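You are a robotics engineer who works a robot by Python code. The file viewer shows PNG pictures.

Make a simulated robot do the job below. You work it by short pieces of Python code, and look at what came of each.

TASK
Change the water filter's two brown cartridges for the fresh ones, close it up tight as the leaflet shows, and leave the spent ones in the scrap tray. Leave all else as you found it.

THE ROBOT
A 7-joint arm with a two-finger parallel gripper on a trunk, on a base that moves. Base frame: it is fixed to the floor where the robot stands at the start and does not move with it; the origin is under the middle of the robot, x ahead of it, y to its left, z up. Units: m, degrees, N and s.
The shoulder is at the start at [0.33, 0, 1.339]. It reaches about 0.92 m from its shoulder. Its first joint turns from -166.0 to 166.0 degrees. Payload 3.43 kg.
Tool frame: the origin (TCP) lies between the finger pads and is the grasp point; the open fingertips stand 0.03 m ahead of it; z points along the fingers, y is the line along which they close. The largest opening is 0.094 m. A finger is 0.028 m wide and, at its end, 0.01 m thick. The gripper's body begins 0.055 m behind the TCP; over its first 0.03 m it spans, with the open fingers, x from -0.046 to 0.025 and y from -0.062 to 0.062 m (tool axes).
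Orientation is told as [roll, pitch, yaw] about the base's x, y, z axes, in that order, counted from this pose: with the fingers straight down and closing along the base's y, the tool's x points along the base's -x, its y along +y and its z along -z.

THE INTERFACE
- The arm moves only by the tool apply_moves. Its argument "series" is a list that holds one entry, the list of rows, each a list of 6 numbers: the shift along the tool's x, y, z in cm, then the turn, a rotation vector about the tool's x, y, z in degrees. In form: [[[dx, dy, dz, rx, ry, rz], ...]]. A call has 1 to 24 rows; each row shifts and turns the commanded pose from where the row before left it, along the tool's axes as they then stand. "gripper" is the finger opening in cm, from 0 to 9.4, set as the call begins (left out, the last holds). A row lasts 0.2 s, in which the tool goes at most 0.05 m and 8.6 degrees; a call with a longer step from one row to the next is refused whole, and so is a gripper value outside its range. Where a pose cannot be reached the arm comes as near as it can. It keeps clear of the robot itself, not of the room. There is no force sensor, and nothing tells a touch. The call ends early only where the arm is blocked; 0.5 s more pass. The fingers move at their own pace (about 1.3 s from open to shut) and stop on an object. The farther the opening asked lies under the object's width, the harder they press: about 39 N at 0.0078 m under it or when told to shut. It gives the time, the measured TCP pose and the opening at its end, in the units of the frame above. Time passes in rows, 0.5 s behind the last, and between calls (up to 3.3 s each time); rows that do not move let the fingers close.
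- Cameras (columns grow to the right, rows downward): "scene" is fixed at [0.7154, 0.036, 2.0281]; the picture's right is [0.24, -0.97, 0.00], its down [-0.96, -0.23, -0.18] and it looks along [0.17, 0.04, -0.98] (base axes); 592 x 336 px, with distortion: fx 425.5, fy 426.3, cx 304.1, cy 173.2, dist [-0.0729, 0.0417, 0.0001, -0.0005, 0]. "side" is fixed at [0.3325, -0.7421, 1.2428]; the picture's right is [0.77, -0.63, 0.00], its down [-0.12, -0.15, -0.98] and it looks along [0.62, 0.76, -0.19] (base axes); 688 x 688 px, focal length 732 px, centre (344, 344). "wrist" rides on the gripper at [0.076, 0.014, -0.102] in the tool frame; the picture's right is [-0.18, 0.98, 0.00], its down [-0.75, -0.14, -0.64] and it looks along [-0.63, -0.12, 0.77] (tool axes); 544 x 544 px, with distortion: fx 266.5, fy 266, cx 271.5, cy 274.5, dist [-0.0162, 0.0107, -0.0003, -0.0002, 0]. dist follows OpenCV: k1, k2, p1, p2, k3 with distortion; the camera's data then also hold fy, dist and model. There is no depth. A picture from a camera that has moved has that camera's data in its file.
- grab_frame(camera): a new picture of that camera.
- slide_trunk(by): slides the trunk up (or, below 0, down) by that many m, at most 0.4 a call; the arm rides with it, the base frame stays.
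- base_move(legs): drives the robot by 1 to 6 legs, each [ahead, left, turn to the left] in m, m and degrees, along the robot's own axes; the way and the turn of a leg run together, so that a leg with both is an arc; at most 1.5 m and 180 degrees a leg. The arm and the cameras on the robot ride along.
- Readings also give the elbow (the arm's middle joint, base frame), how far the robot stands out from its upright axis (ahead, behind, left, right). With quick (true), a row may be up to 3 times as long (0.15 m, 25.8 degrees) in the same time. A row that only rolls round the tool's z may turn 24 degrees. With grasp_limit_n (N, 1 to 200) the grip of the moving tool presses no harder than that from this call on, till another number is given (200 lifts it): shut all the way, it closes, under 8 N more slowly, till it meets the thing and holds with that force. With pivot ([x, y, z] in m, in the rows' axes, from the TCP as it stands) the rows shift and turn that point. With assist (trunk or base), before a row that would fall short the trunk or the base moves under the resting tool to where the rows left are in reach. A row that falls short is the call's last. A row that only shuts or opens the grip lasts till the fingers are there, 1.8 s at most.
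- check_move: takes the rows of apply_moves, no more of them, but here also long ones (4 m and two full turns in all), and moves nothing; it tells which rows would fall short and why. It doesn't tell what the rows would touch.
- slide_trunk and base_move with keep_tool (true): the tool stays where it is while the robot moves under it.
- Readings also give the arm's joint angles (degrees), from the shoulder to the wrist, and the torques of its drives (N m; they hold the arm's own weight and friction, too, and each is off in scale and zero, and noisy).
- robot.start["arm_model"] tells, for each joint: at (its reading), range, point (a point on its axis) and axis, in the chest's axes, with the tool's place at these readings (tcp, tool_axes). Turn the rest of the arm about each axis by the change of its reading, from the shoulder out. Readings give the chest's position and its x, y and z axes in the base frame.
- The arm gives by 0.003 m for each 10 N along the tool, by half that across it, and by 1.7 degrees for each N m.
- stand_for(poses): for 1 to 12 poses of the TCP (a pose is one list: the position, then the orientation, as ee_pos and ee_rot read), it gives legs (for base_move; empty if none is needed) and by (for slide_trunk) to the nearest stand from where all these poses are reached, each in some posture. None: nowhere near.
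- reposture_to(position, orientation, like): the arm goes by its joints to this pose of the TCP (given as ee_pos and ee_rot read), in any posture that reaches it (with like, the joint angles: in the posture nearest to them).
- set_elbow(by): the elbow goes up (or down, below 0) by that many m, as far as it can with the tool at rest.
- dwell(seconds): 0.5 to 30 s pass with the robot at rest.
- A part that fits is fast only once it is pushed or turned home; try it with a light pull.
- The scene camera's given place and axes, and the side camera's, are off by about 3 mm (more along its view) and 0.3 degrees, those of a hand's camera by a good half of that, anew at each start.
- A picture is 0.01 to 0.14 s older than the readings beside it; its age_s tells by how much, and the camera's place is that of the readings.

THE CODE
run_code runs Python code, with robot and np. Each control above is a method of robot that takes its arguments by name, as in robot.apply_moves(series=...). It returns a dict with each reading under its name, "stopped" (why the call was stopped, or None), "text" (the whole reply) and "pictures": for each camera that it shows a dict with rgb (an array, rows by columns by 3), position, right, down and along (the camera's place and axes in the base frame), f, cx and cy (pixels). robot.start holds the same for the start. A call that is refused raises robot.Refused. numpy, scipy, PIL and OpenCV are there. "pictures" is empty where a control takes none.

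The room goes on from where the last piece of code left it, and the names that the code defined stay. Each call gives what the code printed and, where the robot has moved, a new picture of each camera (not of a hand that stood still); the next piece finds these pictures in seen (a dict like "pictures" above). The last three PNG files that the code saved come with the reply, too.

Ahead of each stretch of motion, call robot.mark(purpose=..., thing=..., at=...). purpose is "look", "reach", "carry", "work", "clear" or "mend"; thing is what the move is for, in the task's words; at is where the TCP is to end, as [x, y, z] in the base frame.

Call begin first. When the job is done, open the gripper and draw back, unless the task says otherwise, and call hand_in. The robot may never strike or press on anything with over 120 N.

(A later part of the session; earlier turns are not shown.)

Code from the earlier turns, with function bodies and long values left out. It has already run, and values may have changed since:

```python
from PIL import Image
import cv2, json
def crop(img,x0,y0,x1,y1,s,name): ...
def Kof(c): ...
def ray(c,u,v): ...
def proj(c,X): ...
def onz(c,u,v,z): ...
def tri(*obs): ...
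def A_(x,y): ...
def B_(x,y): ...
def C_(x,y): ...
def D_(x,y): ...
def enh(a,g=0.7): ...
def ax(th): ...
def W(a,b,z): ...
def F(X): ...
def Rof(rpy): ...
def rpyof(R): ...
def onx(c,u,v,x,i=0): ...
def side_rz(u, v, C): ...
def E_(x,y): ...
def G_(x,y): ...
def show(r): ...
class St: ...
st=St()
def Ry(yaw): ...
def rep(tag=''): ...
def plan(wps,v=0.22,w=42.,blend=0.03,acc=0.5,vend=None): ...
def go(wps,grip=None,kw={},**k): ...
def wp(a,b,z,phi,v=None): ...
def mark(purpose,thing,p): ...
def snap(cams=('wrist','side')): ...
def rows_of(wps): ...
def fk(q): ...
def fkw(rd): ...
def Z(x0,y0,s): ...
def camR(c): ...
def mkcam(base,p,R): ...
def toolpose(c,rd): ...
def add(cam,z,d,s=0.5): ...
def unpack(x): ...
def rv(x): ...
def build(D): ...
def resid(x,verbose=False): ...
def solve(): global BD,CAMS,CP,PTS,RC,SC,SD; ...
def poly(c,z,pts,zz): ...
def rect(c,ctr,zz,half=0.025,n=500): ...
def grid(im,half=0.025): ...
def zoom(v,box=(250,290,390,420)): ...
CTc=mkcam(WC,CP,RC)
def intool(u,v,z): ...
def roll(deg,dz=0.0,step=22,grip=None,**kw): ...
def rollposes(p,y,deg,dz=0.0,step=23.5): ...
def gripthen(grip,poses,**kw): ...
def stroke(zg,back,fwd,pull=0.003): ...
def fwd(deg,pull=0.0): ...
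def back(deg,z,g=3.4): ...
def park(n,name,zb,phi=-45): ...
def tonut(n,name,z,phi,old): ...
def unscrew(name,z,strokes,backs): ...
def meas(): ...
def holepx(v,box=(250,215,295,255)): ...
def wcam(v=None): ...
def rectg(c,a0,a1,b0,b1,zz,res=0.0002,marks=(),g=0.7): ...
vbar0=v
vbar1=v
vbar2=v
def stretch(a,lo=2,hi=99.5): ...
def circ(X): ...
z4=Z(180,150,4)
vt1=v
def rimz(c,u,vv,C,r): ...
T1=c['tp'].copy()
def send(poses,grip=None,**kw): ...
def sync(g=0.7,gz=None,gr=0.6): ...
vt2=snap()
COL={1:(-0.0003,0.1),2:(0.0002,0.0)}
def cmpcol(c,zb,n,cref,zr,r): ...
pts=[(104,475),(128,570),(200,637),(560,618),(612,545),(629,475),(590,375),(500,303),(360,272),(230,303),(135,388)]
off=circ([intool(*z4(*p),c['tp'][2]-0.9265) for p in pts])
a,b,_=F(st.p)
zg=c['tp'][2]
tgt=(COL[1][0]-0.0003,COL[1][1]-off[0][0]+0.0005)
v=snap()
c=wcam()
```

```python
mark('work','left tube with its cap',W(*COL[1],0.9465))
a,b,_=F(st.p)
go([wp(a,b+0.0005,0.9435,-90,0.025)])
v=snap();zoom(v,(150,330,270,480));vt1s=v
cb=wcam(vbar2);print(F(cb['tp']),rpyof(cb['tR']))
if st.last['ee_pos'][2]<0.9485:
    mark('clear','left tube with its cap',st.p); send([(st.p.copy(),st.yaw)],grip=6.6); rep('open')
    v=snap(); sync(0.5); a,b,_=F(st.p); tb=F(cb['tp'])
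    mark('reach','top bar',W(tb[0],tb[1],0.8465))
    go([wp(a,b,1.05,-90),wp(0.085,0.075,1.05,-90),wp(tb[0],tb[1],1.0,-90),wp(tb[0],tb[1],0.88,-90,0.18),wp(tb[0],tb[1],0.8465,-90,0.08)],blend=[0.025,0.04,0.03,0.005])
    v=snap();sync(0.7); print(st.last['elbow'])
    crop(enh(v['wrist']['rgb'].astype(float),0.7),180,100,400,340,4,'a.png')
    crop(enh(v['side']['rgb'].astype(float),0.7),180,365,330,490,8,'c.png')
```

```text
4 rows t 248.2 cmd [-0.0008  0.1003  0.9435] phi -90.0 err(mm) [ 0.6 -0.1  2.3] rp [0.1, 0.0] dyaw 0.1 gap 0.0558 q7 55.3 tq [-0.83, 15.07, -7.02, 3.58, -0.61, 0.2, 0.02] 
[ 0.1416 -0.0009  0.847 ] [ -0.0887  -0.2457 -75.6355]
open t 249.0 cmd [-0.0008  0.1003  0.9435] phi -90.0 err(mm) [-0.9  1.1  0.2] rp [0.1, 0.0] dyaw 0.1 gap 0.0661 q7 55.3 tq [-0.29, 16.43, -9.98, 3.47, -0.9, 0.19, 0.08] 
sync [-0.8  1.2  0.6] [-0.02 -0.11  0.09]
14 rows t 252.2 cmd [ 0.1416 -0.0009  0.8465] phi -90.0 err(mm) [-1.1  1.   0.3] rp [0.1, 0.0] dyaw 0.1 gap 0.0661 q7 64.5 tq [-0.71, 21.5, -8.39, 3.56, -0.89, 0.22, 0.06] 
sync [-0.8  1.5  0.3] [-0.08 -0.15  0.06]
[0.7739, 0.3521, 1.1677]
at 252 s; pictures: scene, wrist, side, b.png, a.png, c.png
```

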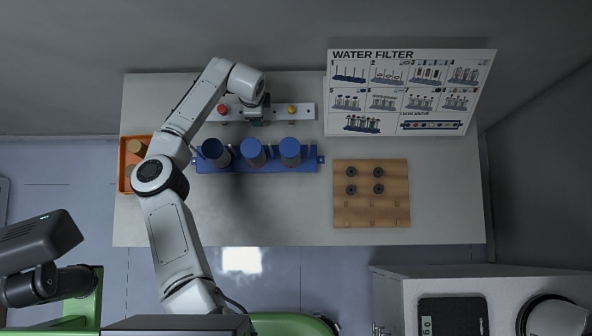

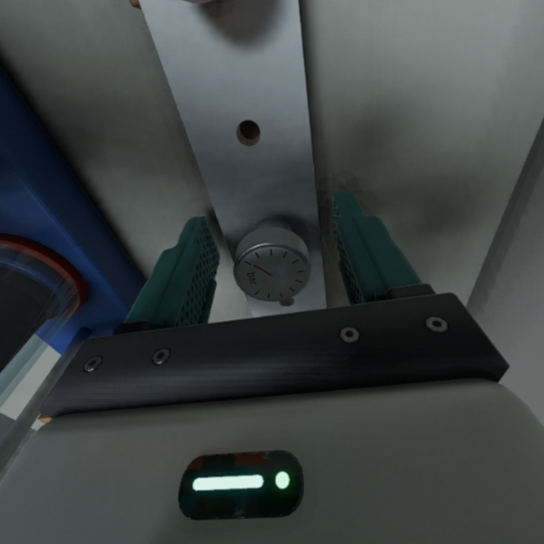

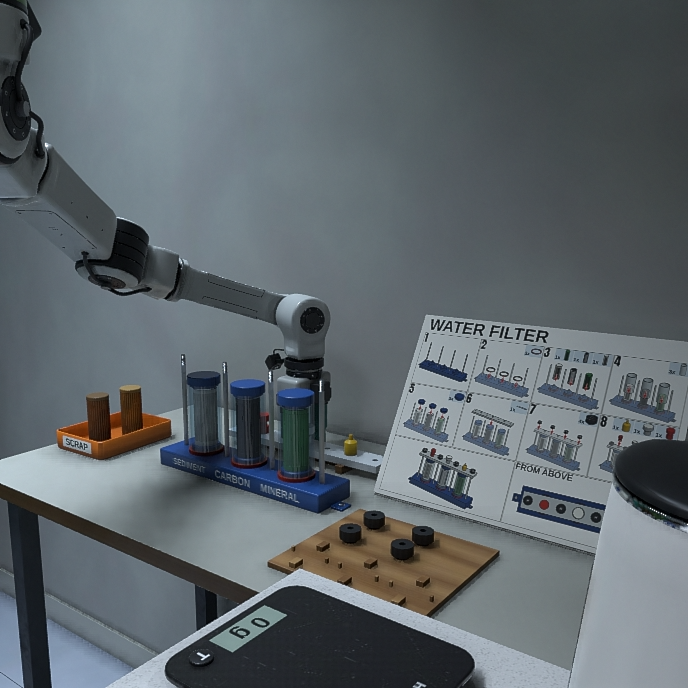

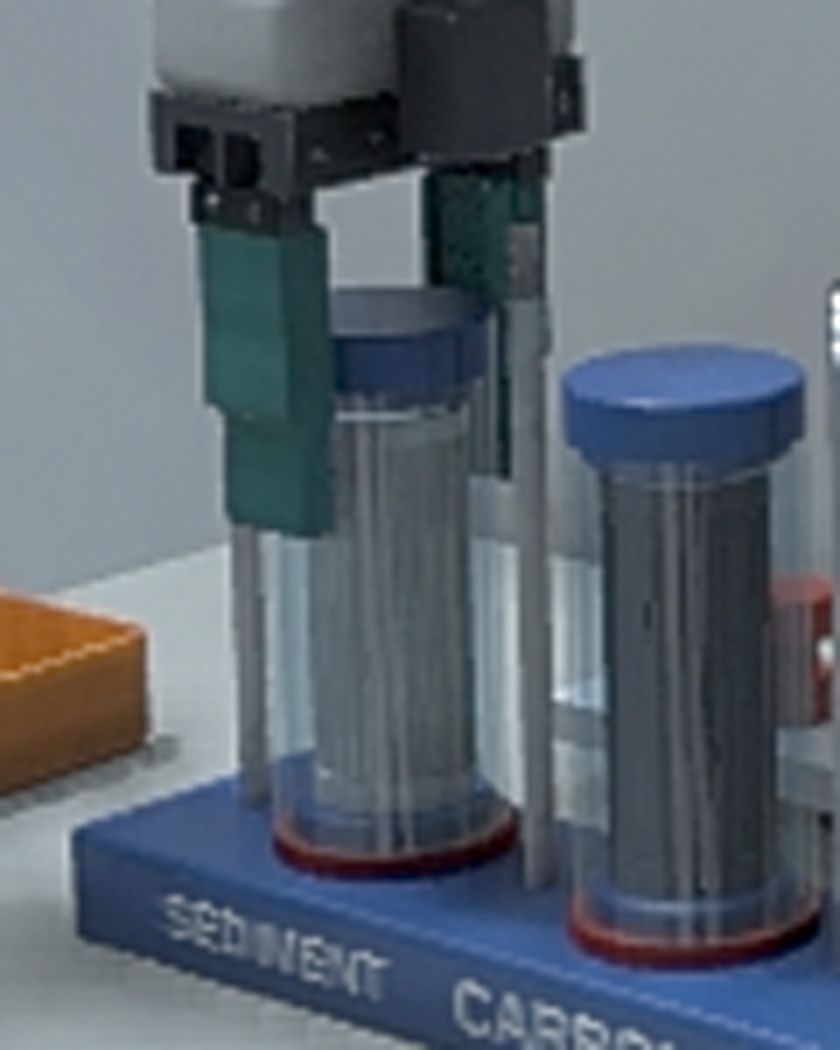

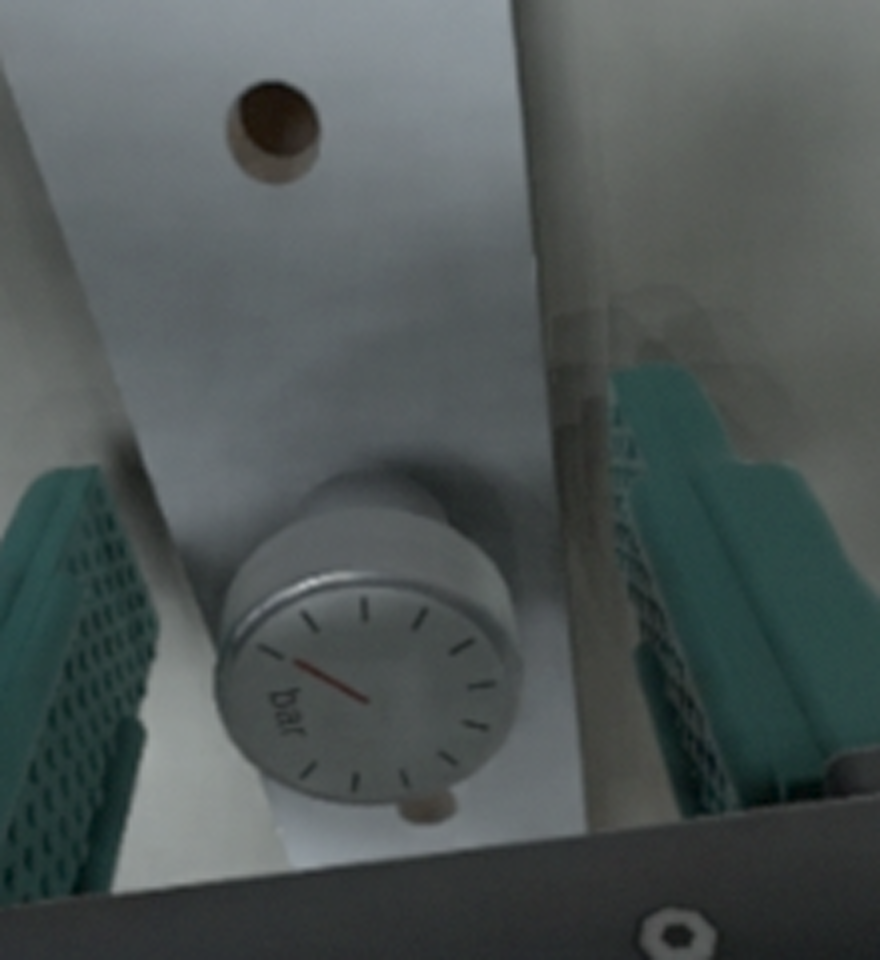

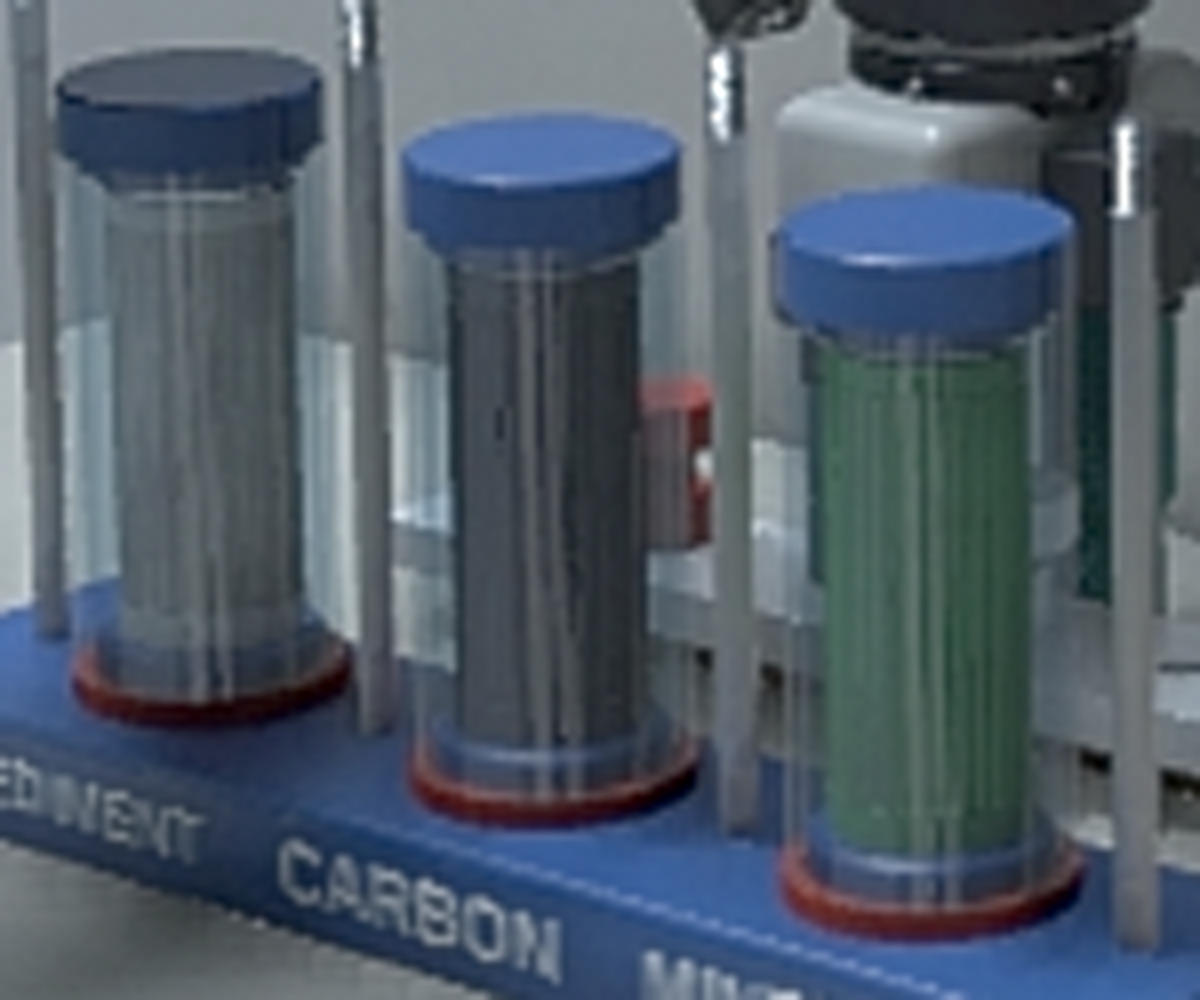

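```python
a,b,_=F(st.p)
send([wp(a+0.0003,b-0.0003,0.847,-90)],grip=0)
if st.last['finger_gap']>0.052: send([(st.p.copy(),st.yaw)],grip=0)
rep('closed')
vb=snap()
def holefit(v,zt):
    # rim of the bar's hole next to the red fitting, in tool axes
    im=v['wrist']['rgb'].astype(np.float32).mean(2); out=[]
    c0=np.array([0.0495,0.0])
    for it in range(2):
        out=[]
        for t in np.radians(np.arange(0,360,10)):
            rr=np.linspace(0.0038,0.0068,61); X=np.c_[c0[0]+rr*np.cos(t),c0[1]+rr*np.sin(t),np.full(61,zt)]
            uv=proj(CTc,X).astype(np.float32); g=np.gradient(cv2.remap(im,uv[None,:,0],uv[None,:,1],cv2.INTER_CUBIC)[0]); k=np.argmax(g)
            if g[k]>0.5 and 2<k<58: out.append(X[k])
        c0,r,s=circ(out)
    return c0,r,s,len(out)
print('first grip',holefit(vbar2,0.0215),holefit(vbar1,0.0215),'now',holefit(vb,0.0215))
h=holefit(vb,0.0215)[0]
tgt=(-0.0003-h[1],0.0505-h[0])
print(tgt)
mark('carry','top bar',W(*tgt,0.996))
go([wp(a,b,1.05,-89.95,0.15),wp(*tgt,1.056,-89.95,0.15),wp(*tgt,1.0315,-89.95,0.05)],v=0.15,blend=[0.045,0.015],acc=0.35)
v=snap();sync(0.7);zoom(v,(150,300,360,420))
c=wcam();print(F(c['tp']),rpyof(c['tR']),holefit(v,0.0215))
```

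```text
closed t 253.5 cmd [ 0.1414 -0.0002  0.847 ] phi -90.0 err(mm) [-0.4 -1.9 -0.4] rp [0.1, 0.0] dyaw 0.1 gap 0.0497 q7 64.4 tq [-0.72, 21.66, -8.1, 3.12, -0.83, 0.3, 0.15] 
first grip (array([ 0.0496, -0.0009]), np.float64(0.005), np.float64(0.00011), 36) (array([ 0.0497, -0.0009]), np.float64(0.005), np.float64(0.0001), 36) now (array([ 0.0494, -0.0009]), np.float64(0.005), np.float64(0.00011), 36)
(np.float64(0.0005752188768678942), np.float64(0.0011218114456766834))
14 rows t 256.8 cmd [0.0006 0.0011 1.0315] phi -90.0 err(mm) [ 2.5 -2.2 -0.7] rp [-0.1, 0.0] dyaw 0.1 gap 0.0497 q7 38.3 tq [-0.71, 17.82, -11.08, 3.07, -1.14, 0.23, 0.11] 
sync [ 1.6 -2.1 -0.1] [-0.1   0.15  0.08]
[ 0.0021 -0.001   1.0314] [ -0.17    -0.0588 -75.6157] (array([ 0.0495, -0.0008]), np.float64(0.005), np.float64(0.0001), 36)
at 257 s; pictures: scene, wrist, side, a.png, b.png
```

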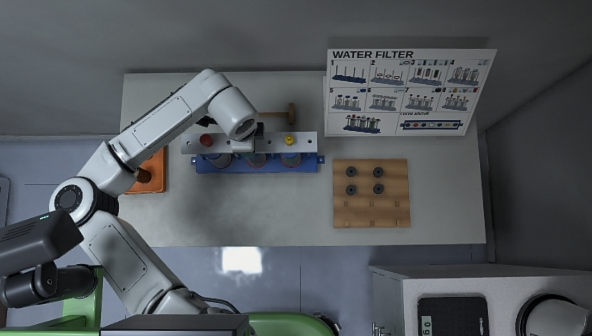

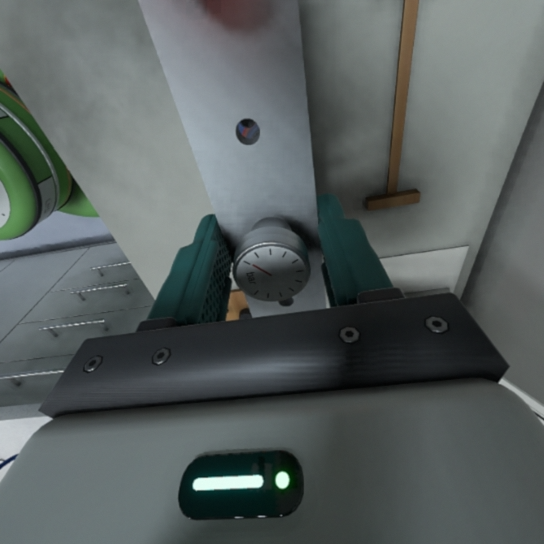

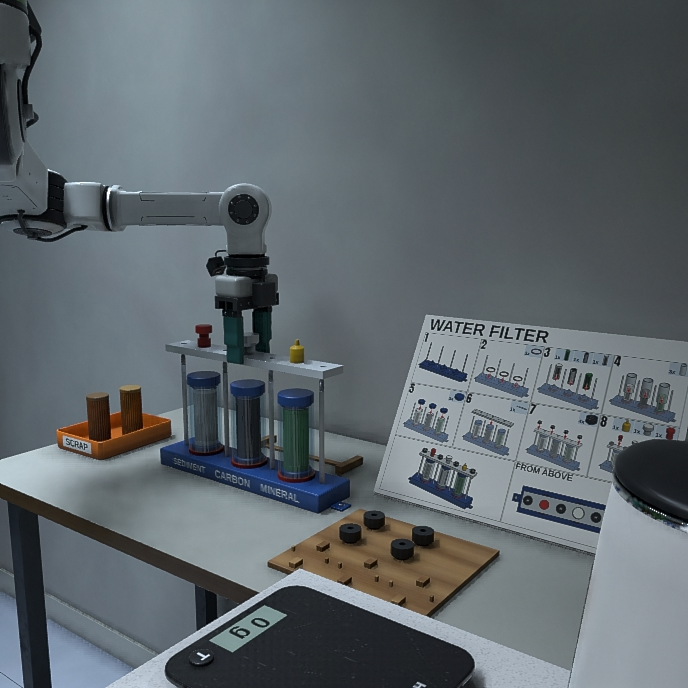

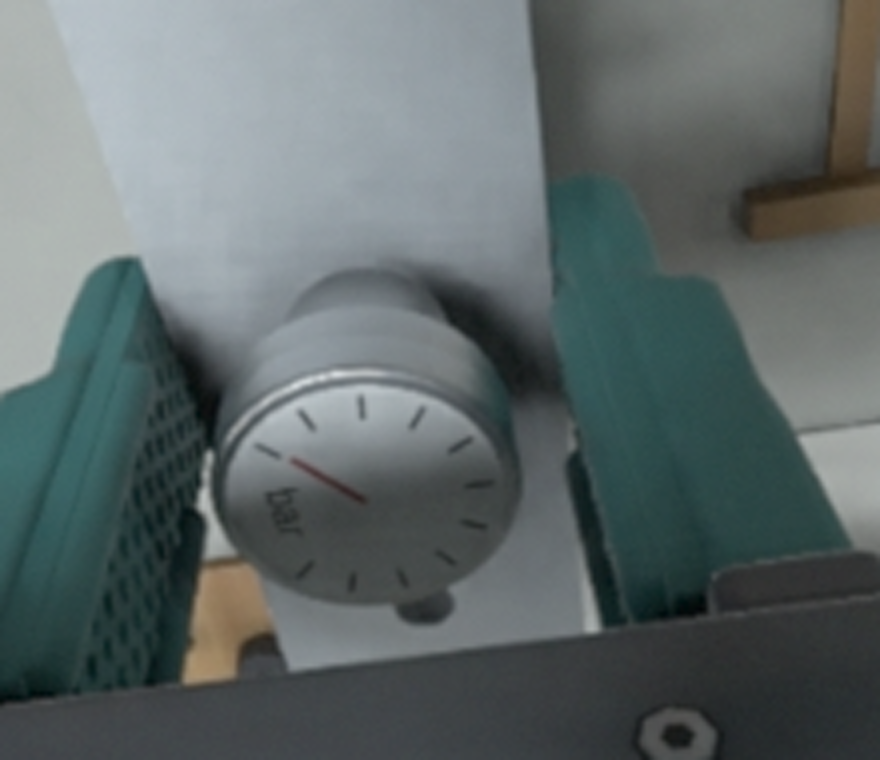

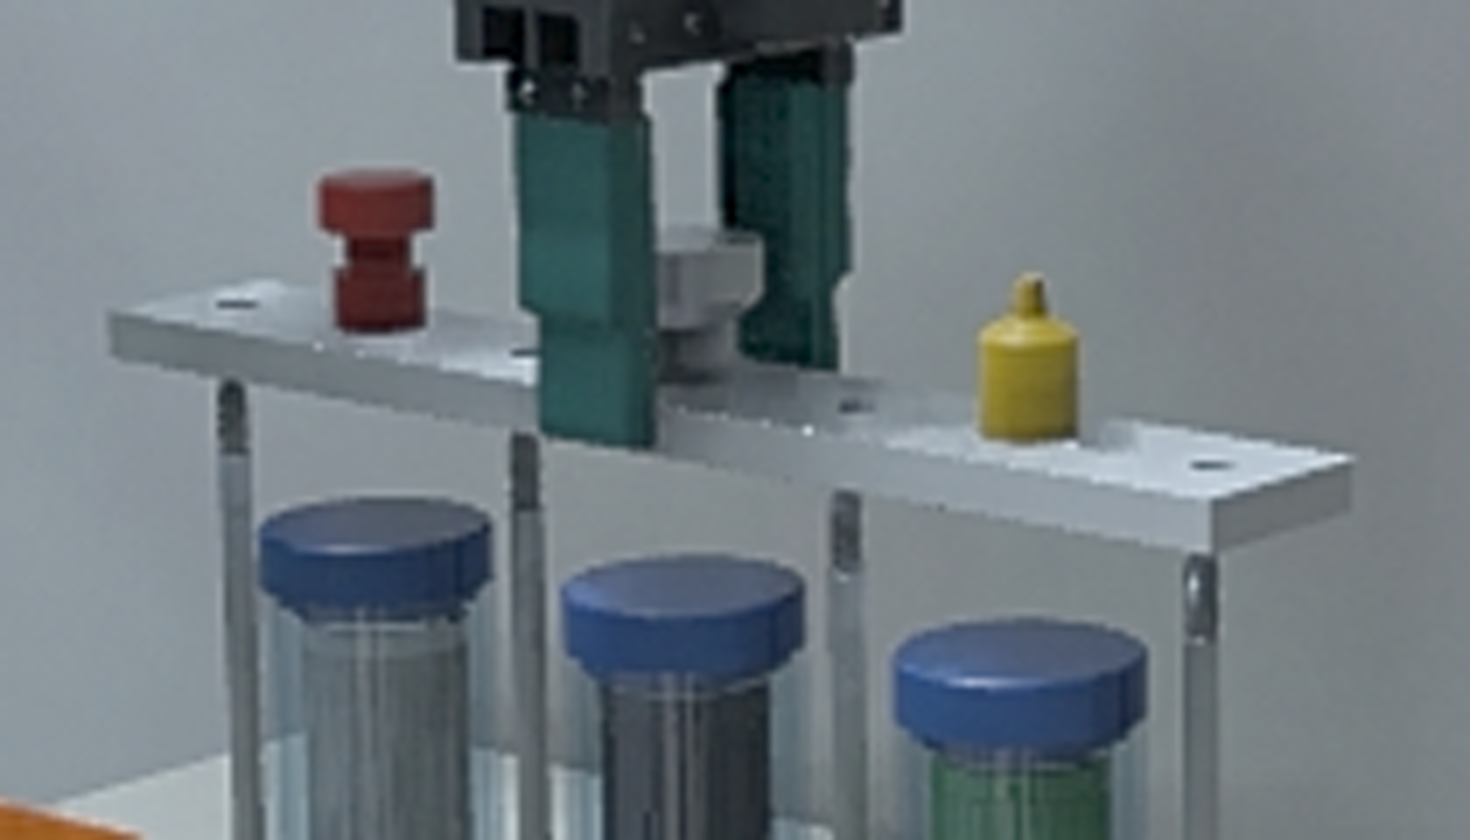

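```python
a,b,_=F(st.p)
send([wp(a-0.0016,b+0.0018,1.0295,-89.95)],level=True);rep()
v=snap();zoom(v,(150,300,360,420))
c=wcam();print(F(c['tp']),rpyof(c['tR']))
crop(enh(v['wrist']['rgb'].astype(float),0.7),225,108,271,154,16,'a.png')
```

```text
t 257.3 cmd [0.0001 0.0014 1.0295] phi -90.0 err(mm) [-0.  -0.4 -0.8] rp [-0.1, 0.0] dyaw 0.1 gap 0.0497 q7 38.4 tq [-0.99, 17.82, -10.93, 3.55, -1.18, 0.2, 0.05] 
[0.0003 0.0006 1.0285] [ -0.1426  -0.0597 -75.6249]
at 257 s; pictures: scene, wrist, side, b.png, a.png
```

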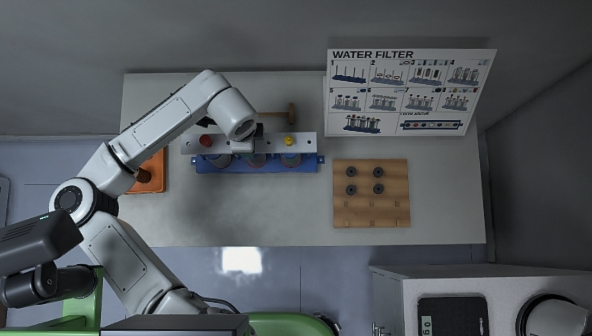

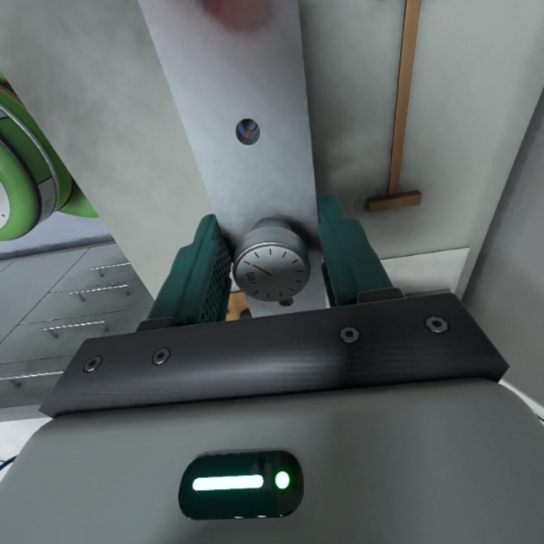

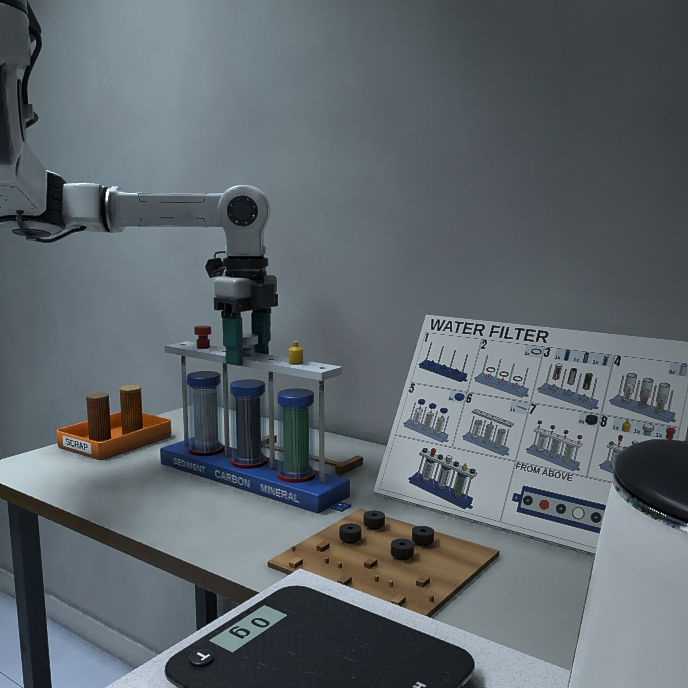

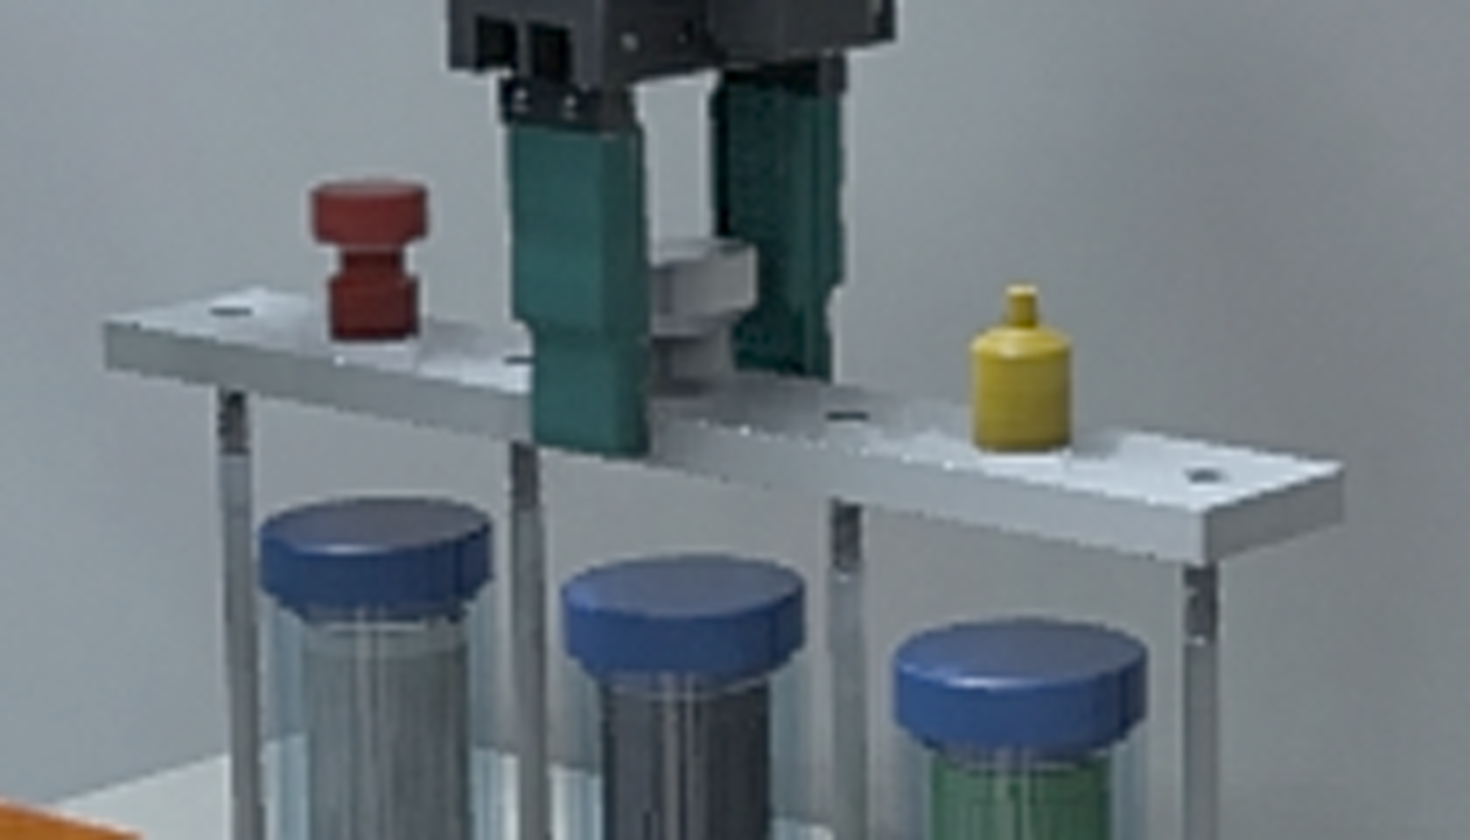

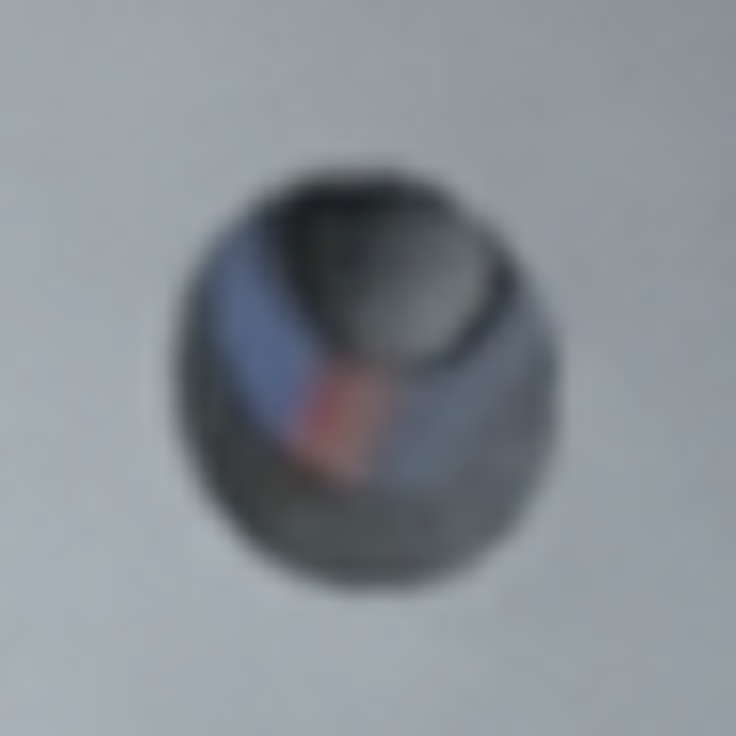

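```python
print('rod in tool',intool(*Z(225,108,16)(397,262),0.0357))
a,b,_=F(st.p); a-=0.0002;b+=0.0004
mark('work','top bar',W(a,b,0.996))
go([wp(a,b,1.0205,-90.1,0.015)])
if st.last['ee_pos'][2]-st.p[2]<0.002:
    go([wp(a,b,0.9945,-90.1,0.025)])
v=snap();zoom(v,(150,300,360,420))
```

```text
rod in tool [ 0.0498 -0.0008  0.0357]
4 rows t 258.6 cmd [-0.0001  0.0018  1.0205] phi -90.1 err(mm) [ 1.  -1.5 -1.3] rp [-0.2, 0.0] dyaw -0.4 gap 0.0497 q7 39.4 tq [-0.36, 17.99, -11.13, 3.26, -1.15, 0.2, 0.02] 
6 rows t 259.9 cmd [-0.0001  0.0018  0.9945] phi -90.1 err(mm) [ 0.1 -0.4 10.9] rp [-0.2, 0.0] dyaw -0.4 gap 0.0497 q7 40.0 tq [0.39, 9.44, -1.36, 0.23, 1.19, 1.01, 0.1]
at 260 s; pictures: scene, wrist, side, a.png, b.png
```

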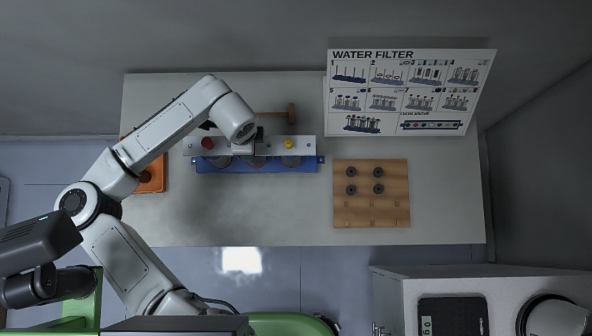

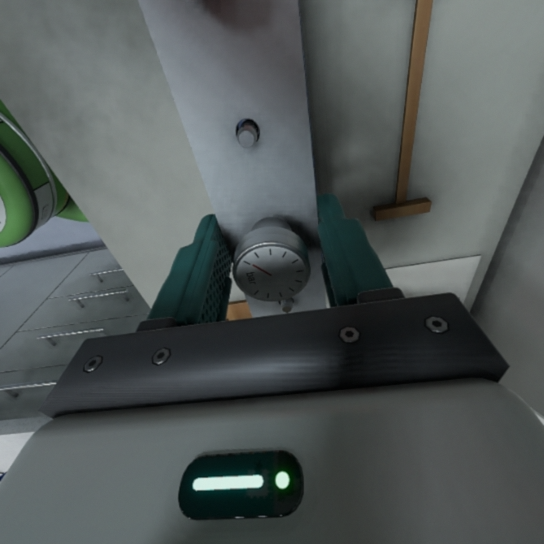

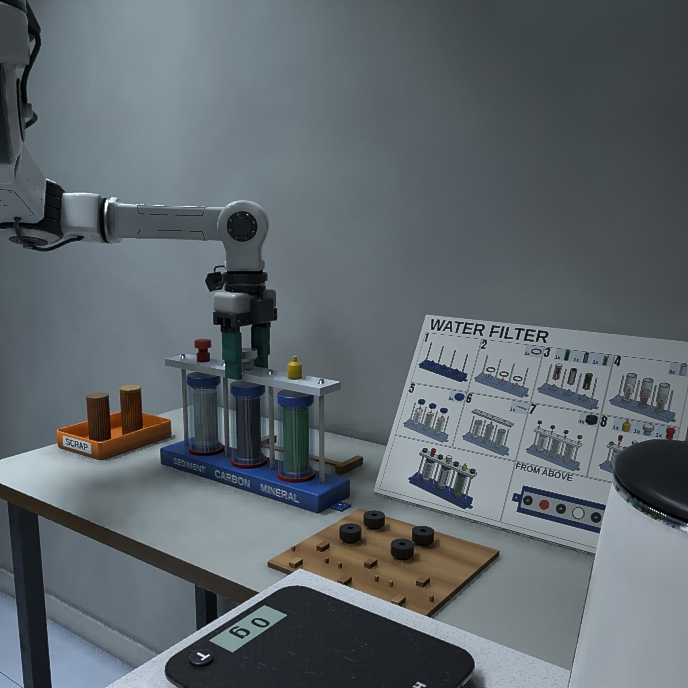

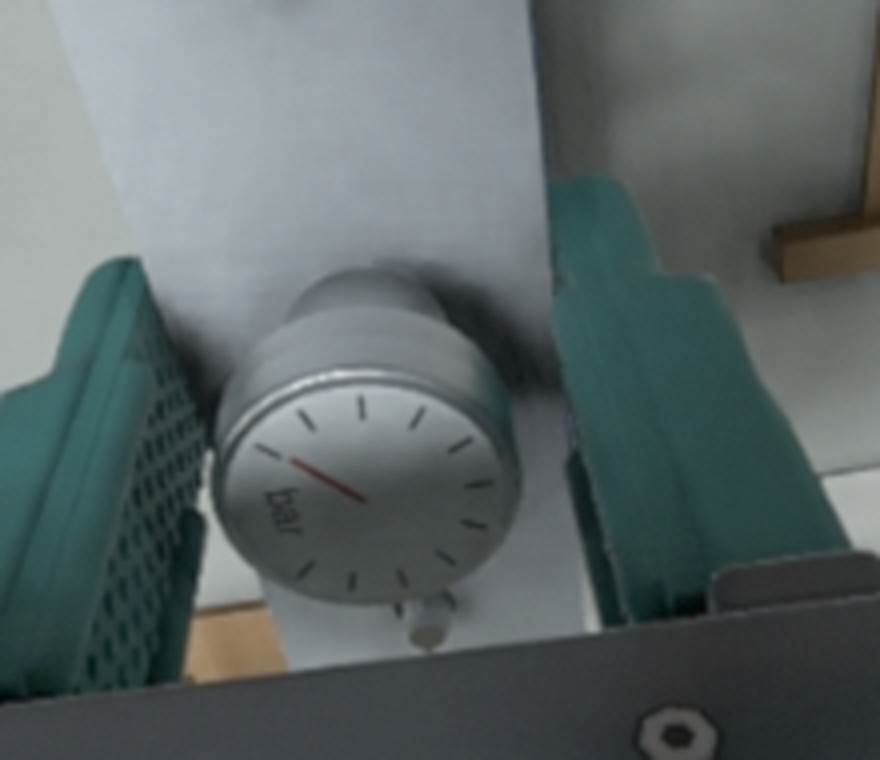

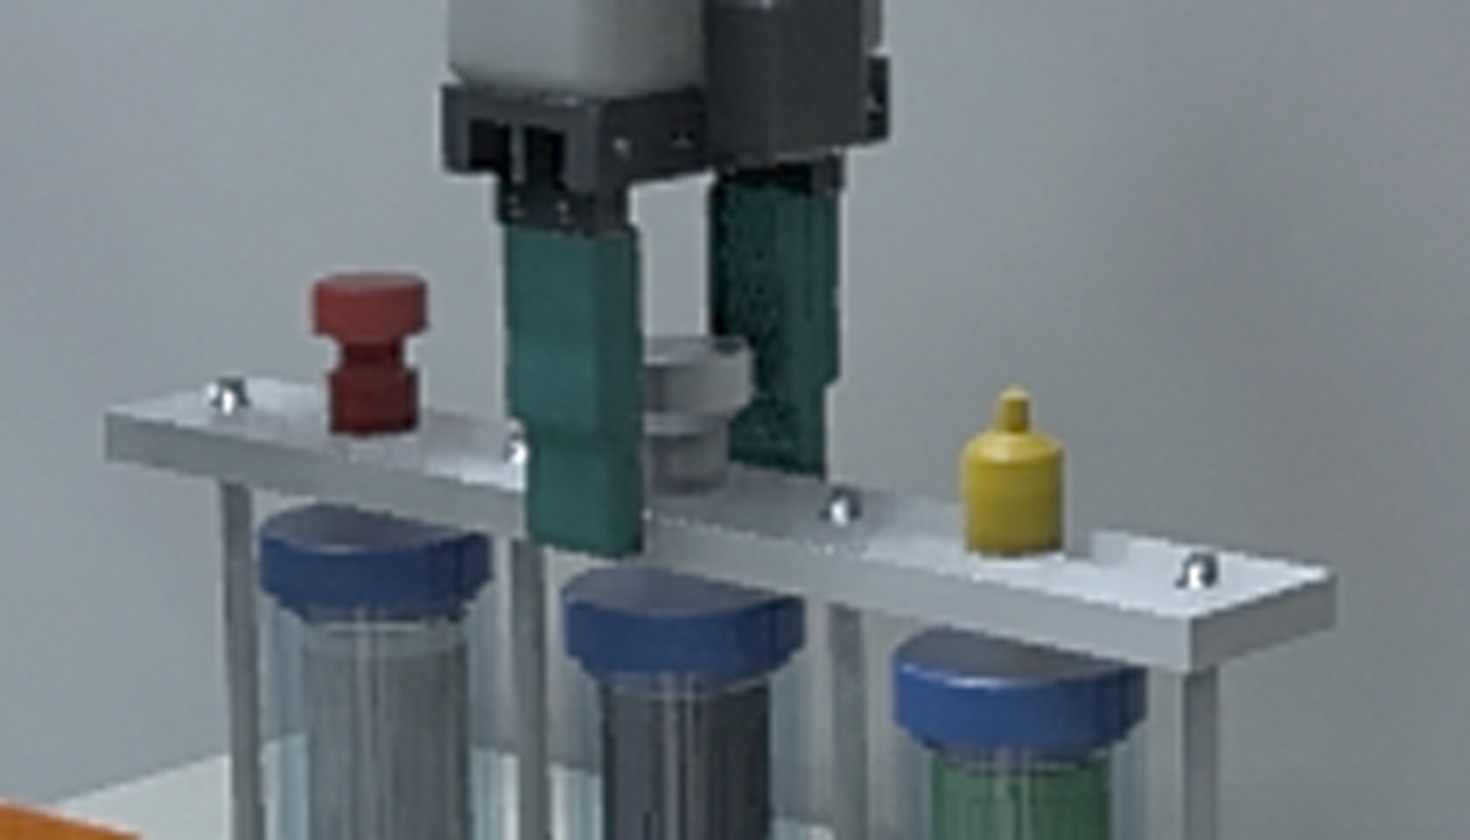

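```python
crop(enh(v['wrist']['rgb'].astype(float),0.7),225,108,271,154,16,'a.png')
crop(enh(vbar0['wrist']['rgb'].astype(float),0.7),225,108,271,154,16,'c.png')
c=wcam();print(F(c['tp']),rpyof(c['tR']));c0=wcam(vbar0);print(F(c0['tp']),rpyof(c0['tR']))
g=np.linspace(0.012,-0.012,480)
def trect(vv,x0,zt):
    A,B=np.meshgrid(g,g,indexing='ij');X=np.c_[x0+B.ravel(),A.ravel(),np.full(A.size,zt)]
    uv=proj(CTc,X).reshape(480,480,2).astype(np.float32)
    im=enh(cv2.remap(vv['wrist']['rgb'],uv[...,0],uv[...,1],cv2.INTER_CUBIC).astype(float),0.7).copy()
    cv2.drawMarker(im,(240,240),(255,0,0),cv2.MARKER_CROSS,14,1);return im
zr=c['tp'][2]-0.9928
Image.fromarray(np.vstack([np.hstack([trect(v,0.0495,0.0215),trect(v,0.0495,zr)]),np.hstack([trect(v,-0.0505,0.0215),trect(v,-0.0505,zr)])])).save('b.png')
```

```text
[-0.0001  0.0015  1.0062] [ -0.2179  -0.1387 -76.1632]
[ 0.0007 -0.0005  0.9959] [ -0.1283  -0.2581 -76.231 ]
at 260 s; pictures: a.png, c.png, b.png
```

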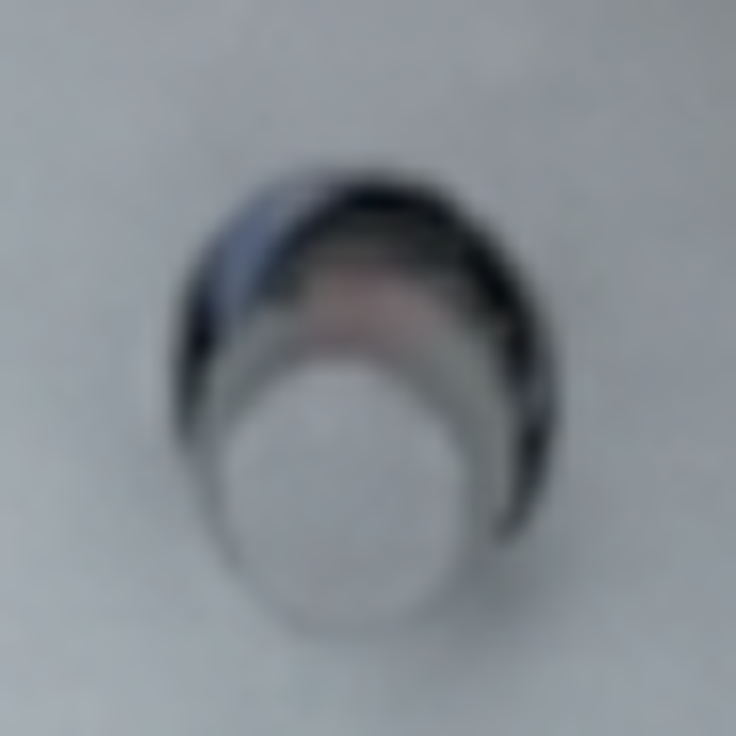

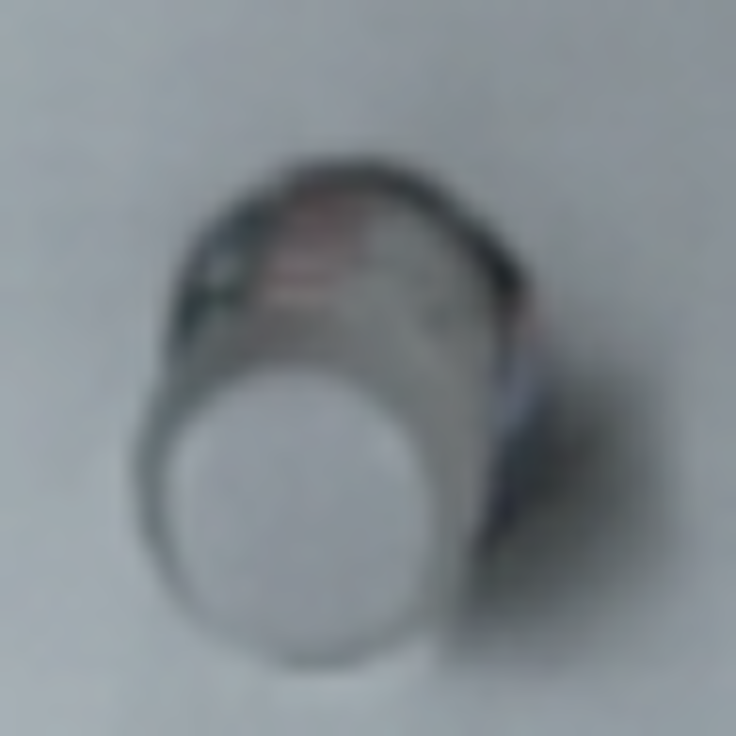

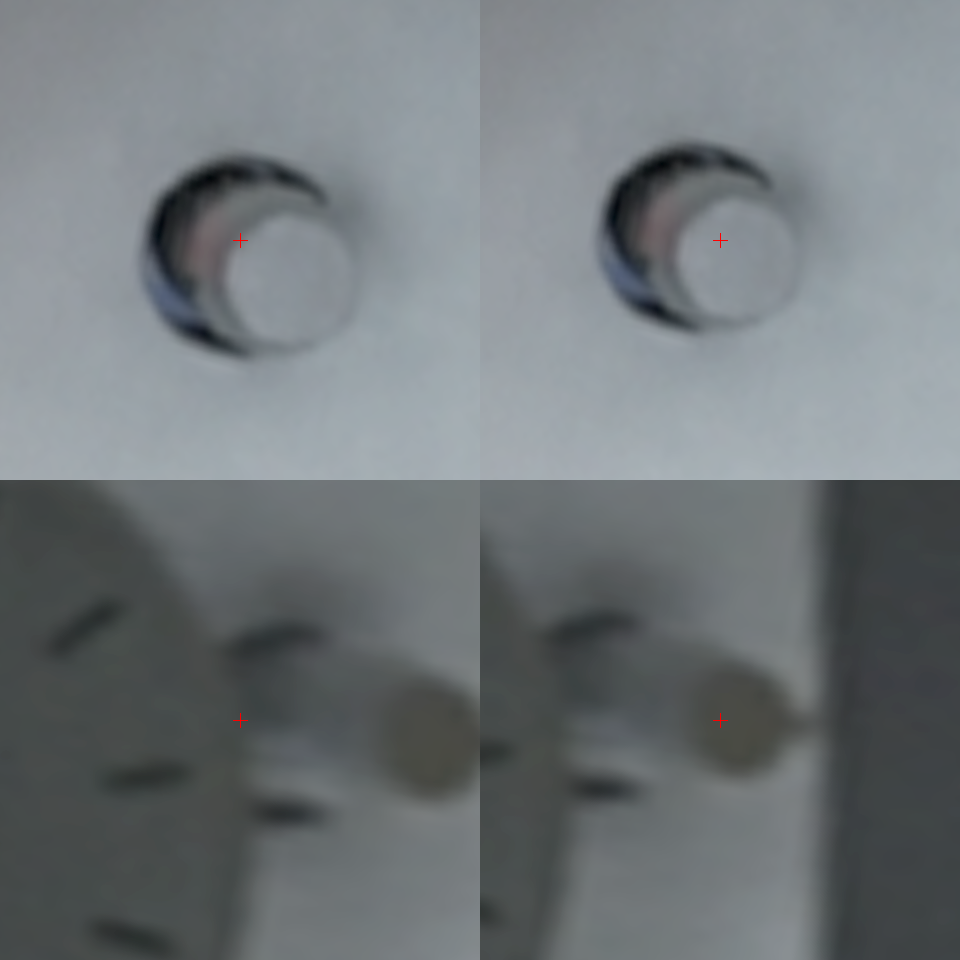

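```python
a,b,_=F(st.p)
mark('mend','top bar',W(a,b-0.0011,0.996))
send([wp(a,b,1.003,-90.1),wp(a,b-0.0005,1.0075,-90.05),wp(a,b-0.0011,1.0075,-90.0),wp(a,b-0.0011,1.004,-90.0),wp(a,b-0.0011,1.0005,-90.0)]);rep()
if st.last['ee_pos'][2]-st.p[2]<0.002:
    mark('work','top bar',W(a,b-0.0011,0.996))
    go([wp(a,b-0.0011,0.9945,-90.0,0.02)])
v=snap();zoom(v,(150,300,360,420))
```

```text
t 261.4 cmd [-0.0001  0.0007  1.0005] phi -90.0 err(mm) [ 1.2 -0.1  0.1] rp [-0.2, 1.2] dyaw -0.4 gap 0.0497 q7 39.1 tq [-1.41, 15.5, -9.84, 3.23, -1.49, 0.65, 0.1] 
2 rows t 262.0 cmd [-0.0001  0.0007  0.9945] phi -90.0 err(mm) [1.2 0.  5.7] rp [0.0, 0.9] dyaw -0.3 gap 0.0497 q7 39.0 tq [-1.51, 13.35, -5.72, 2.14, -0.55, 0.57, 0.17]
at 262 s; pictures: scene, wrist, side, a.png, b.png
```

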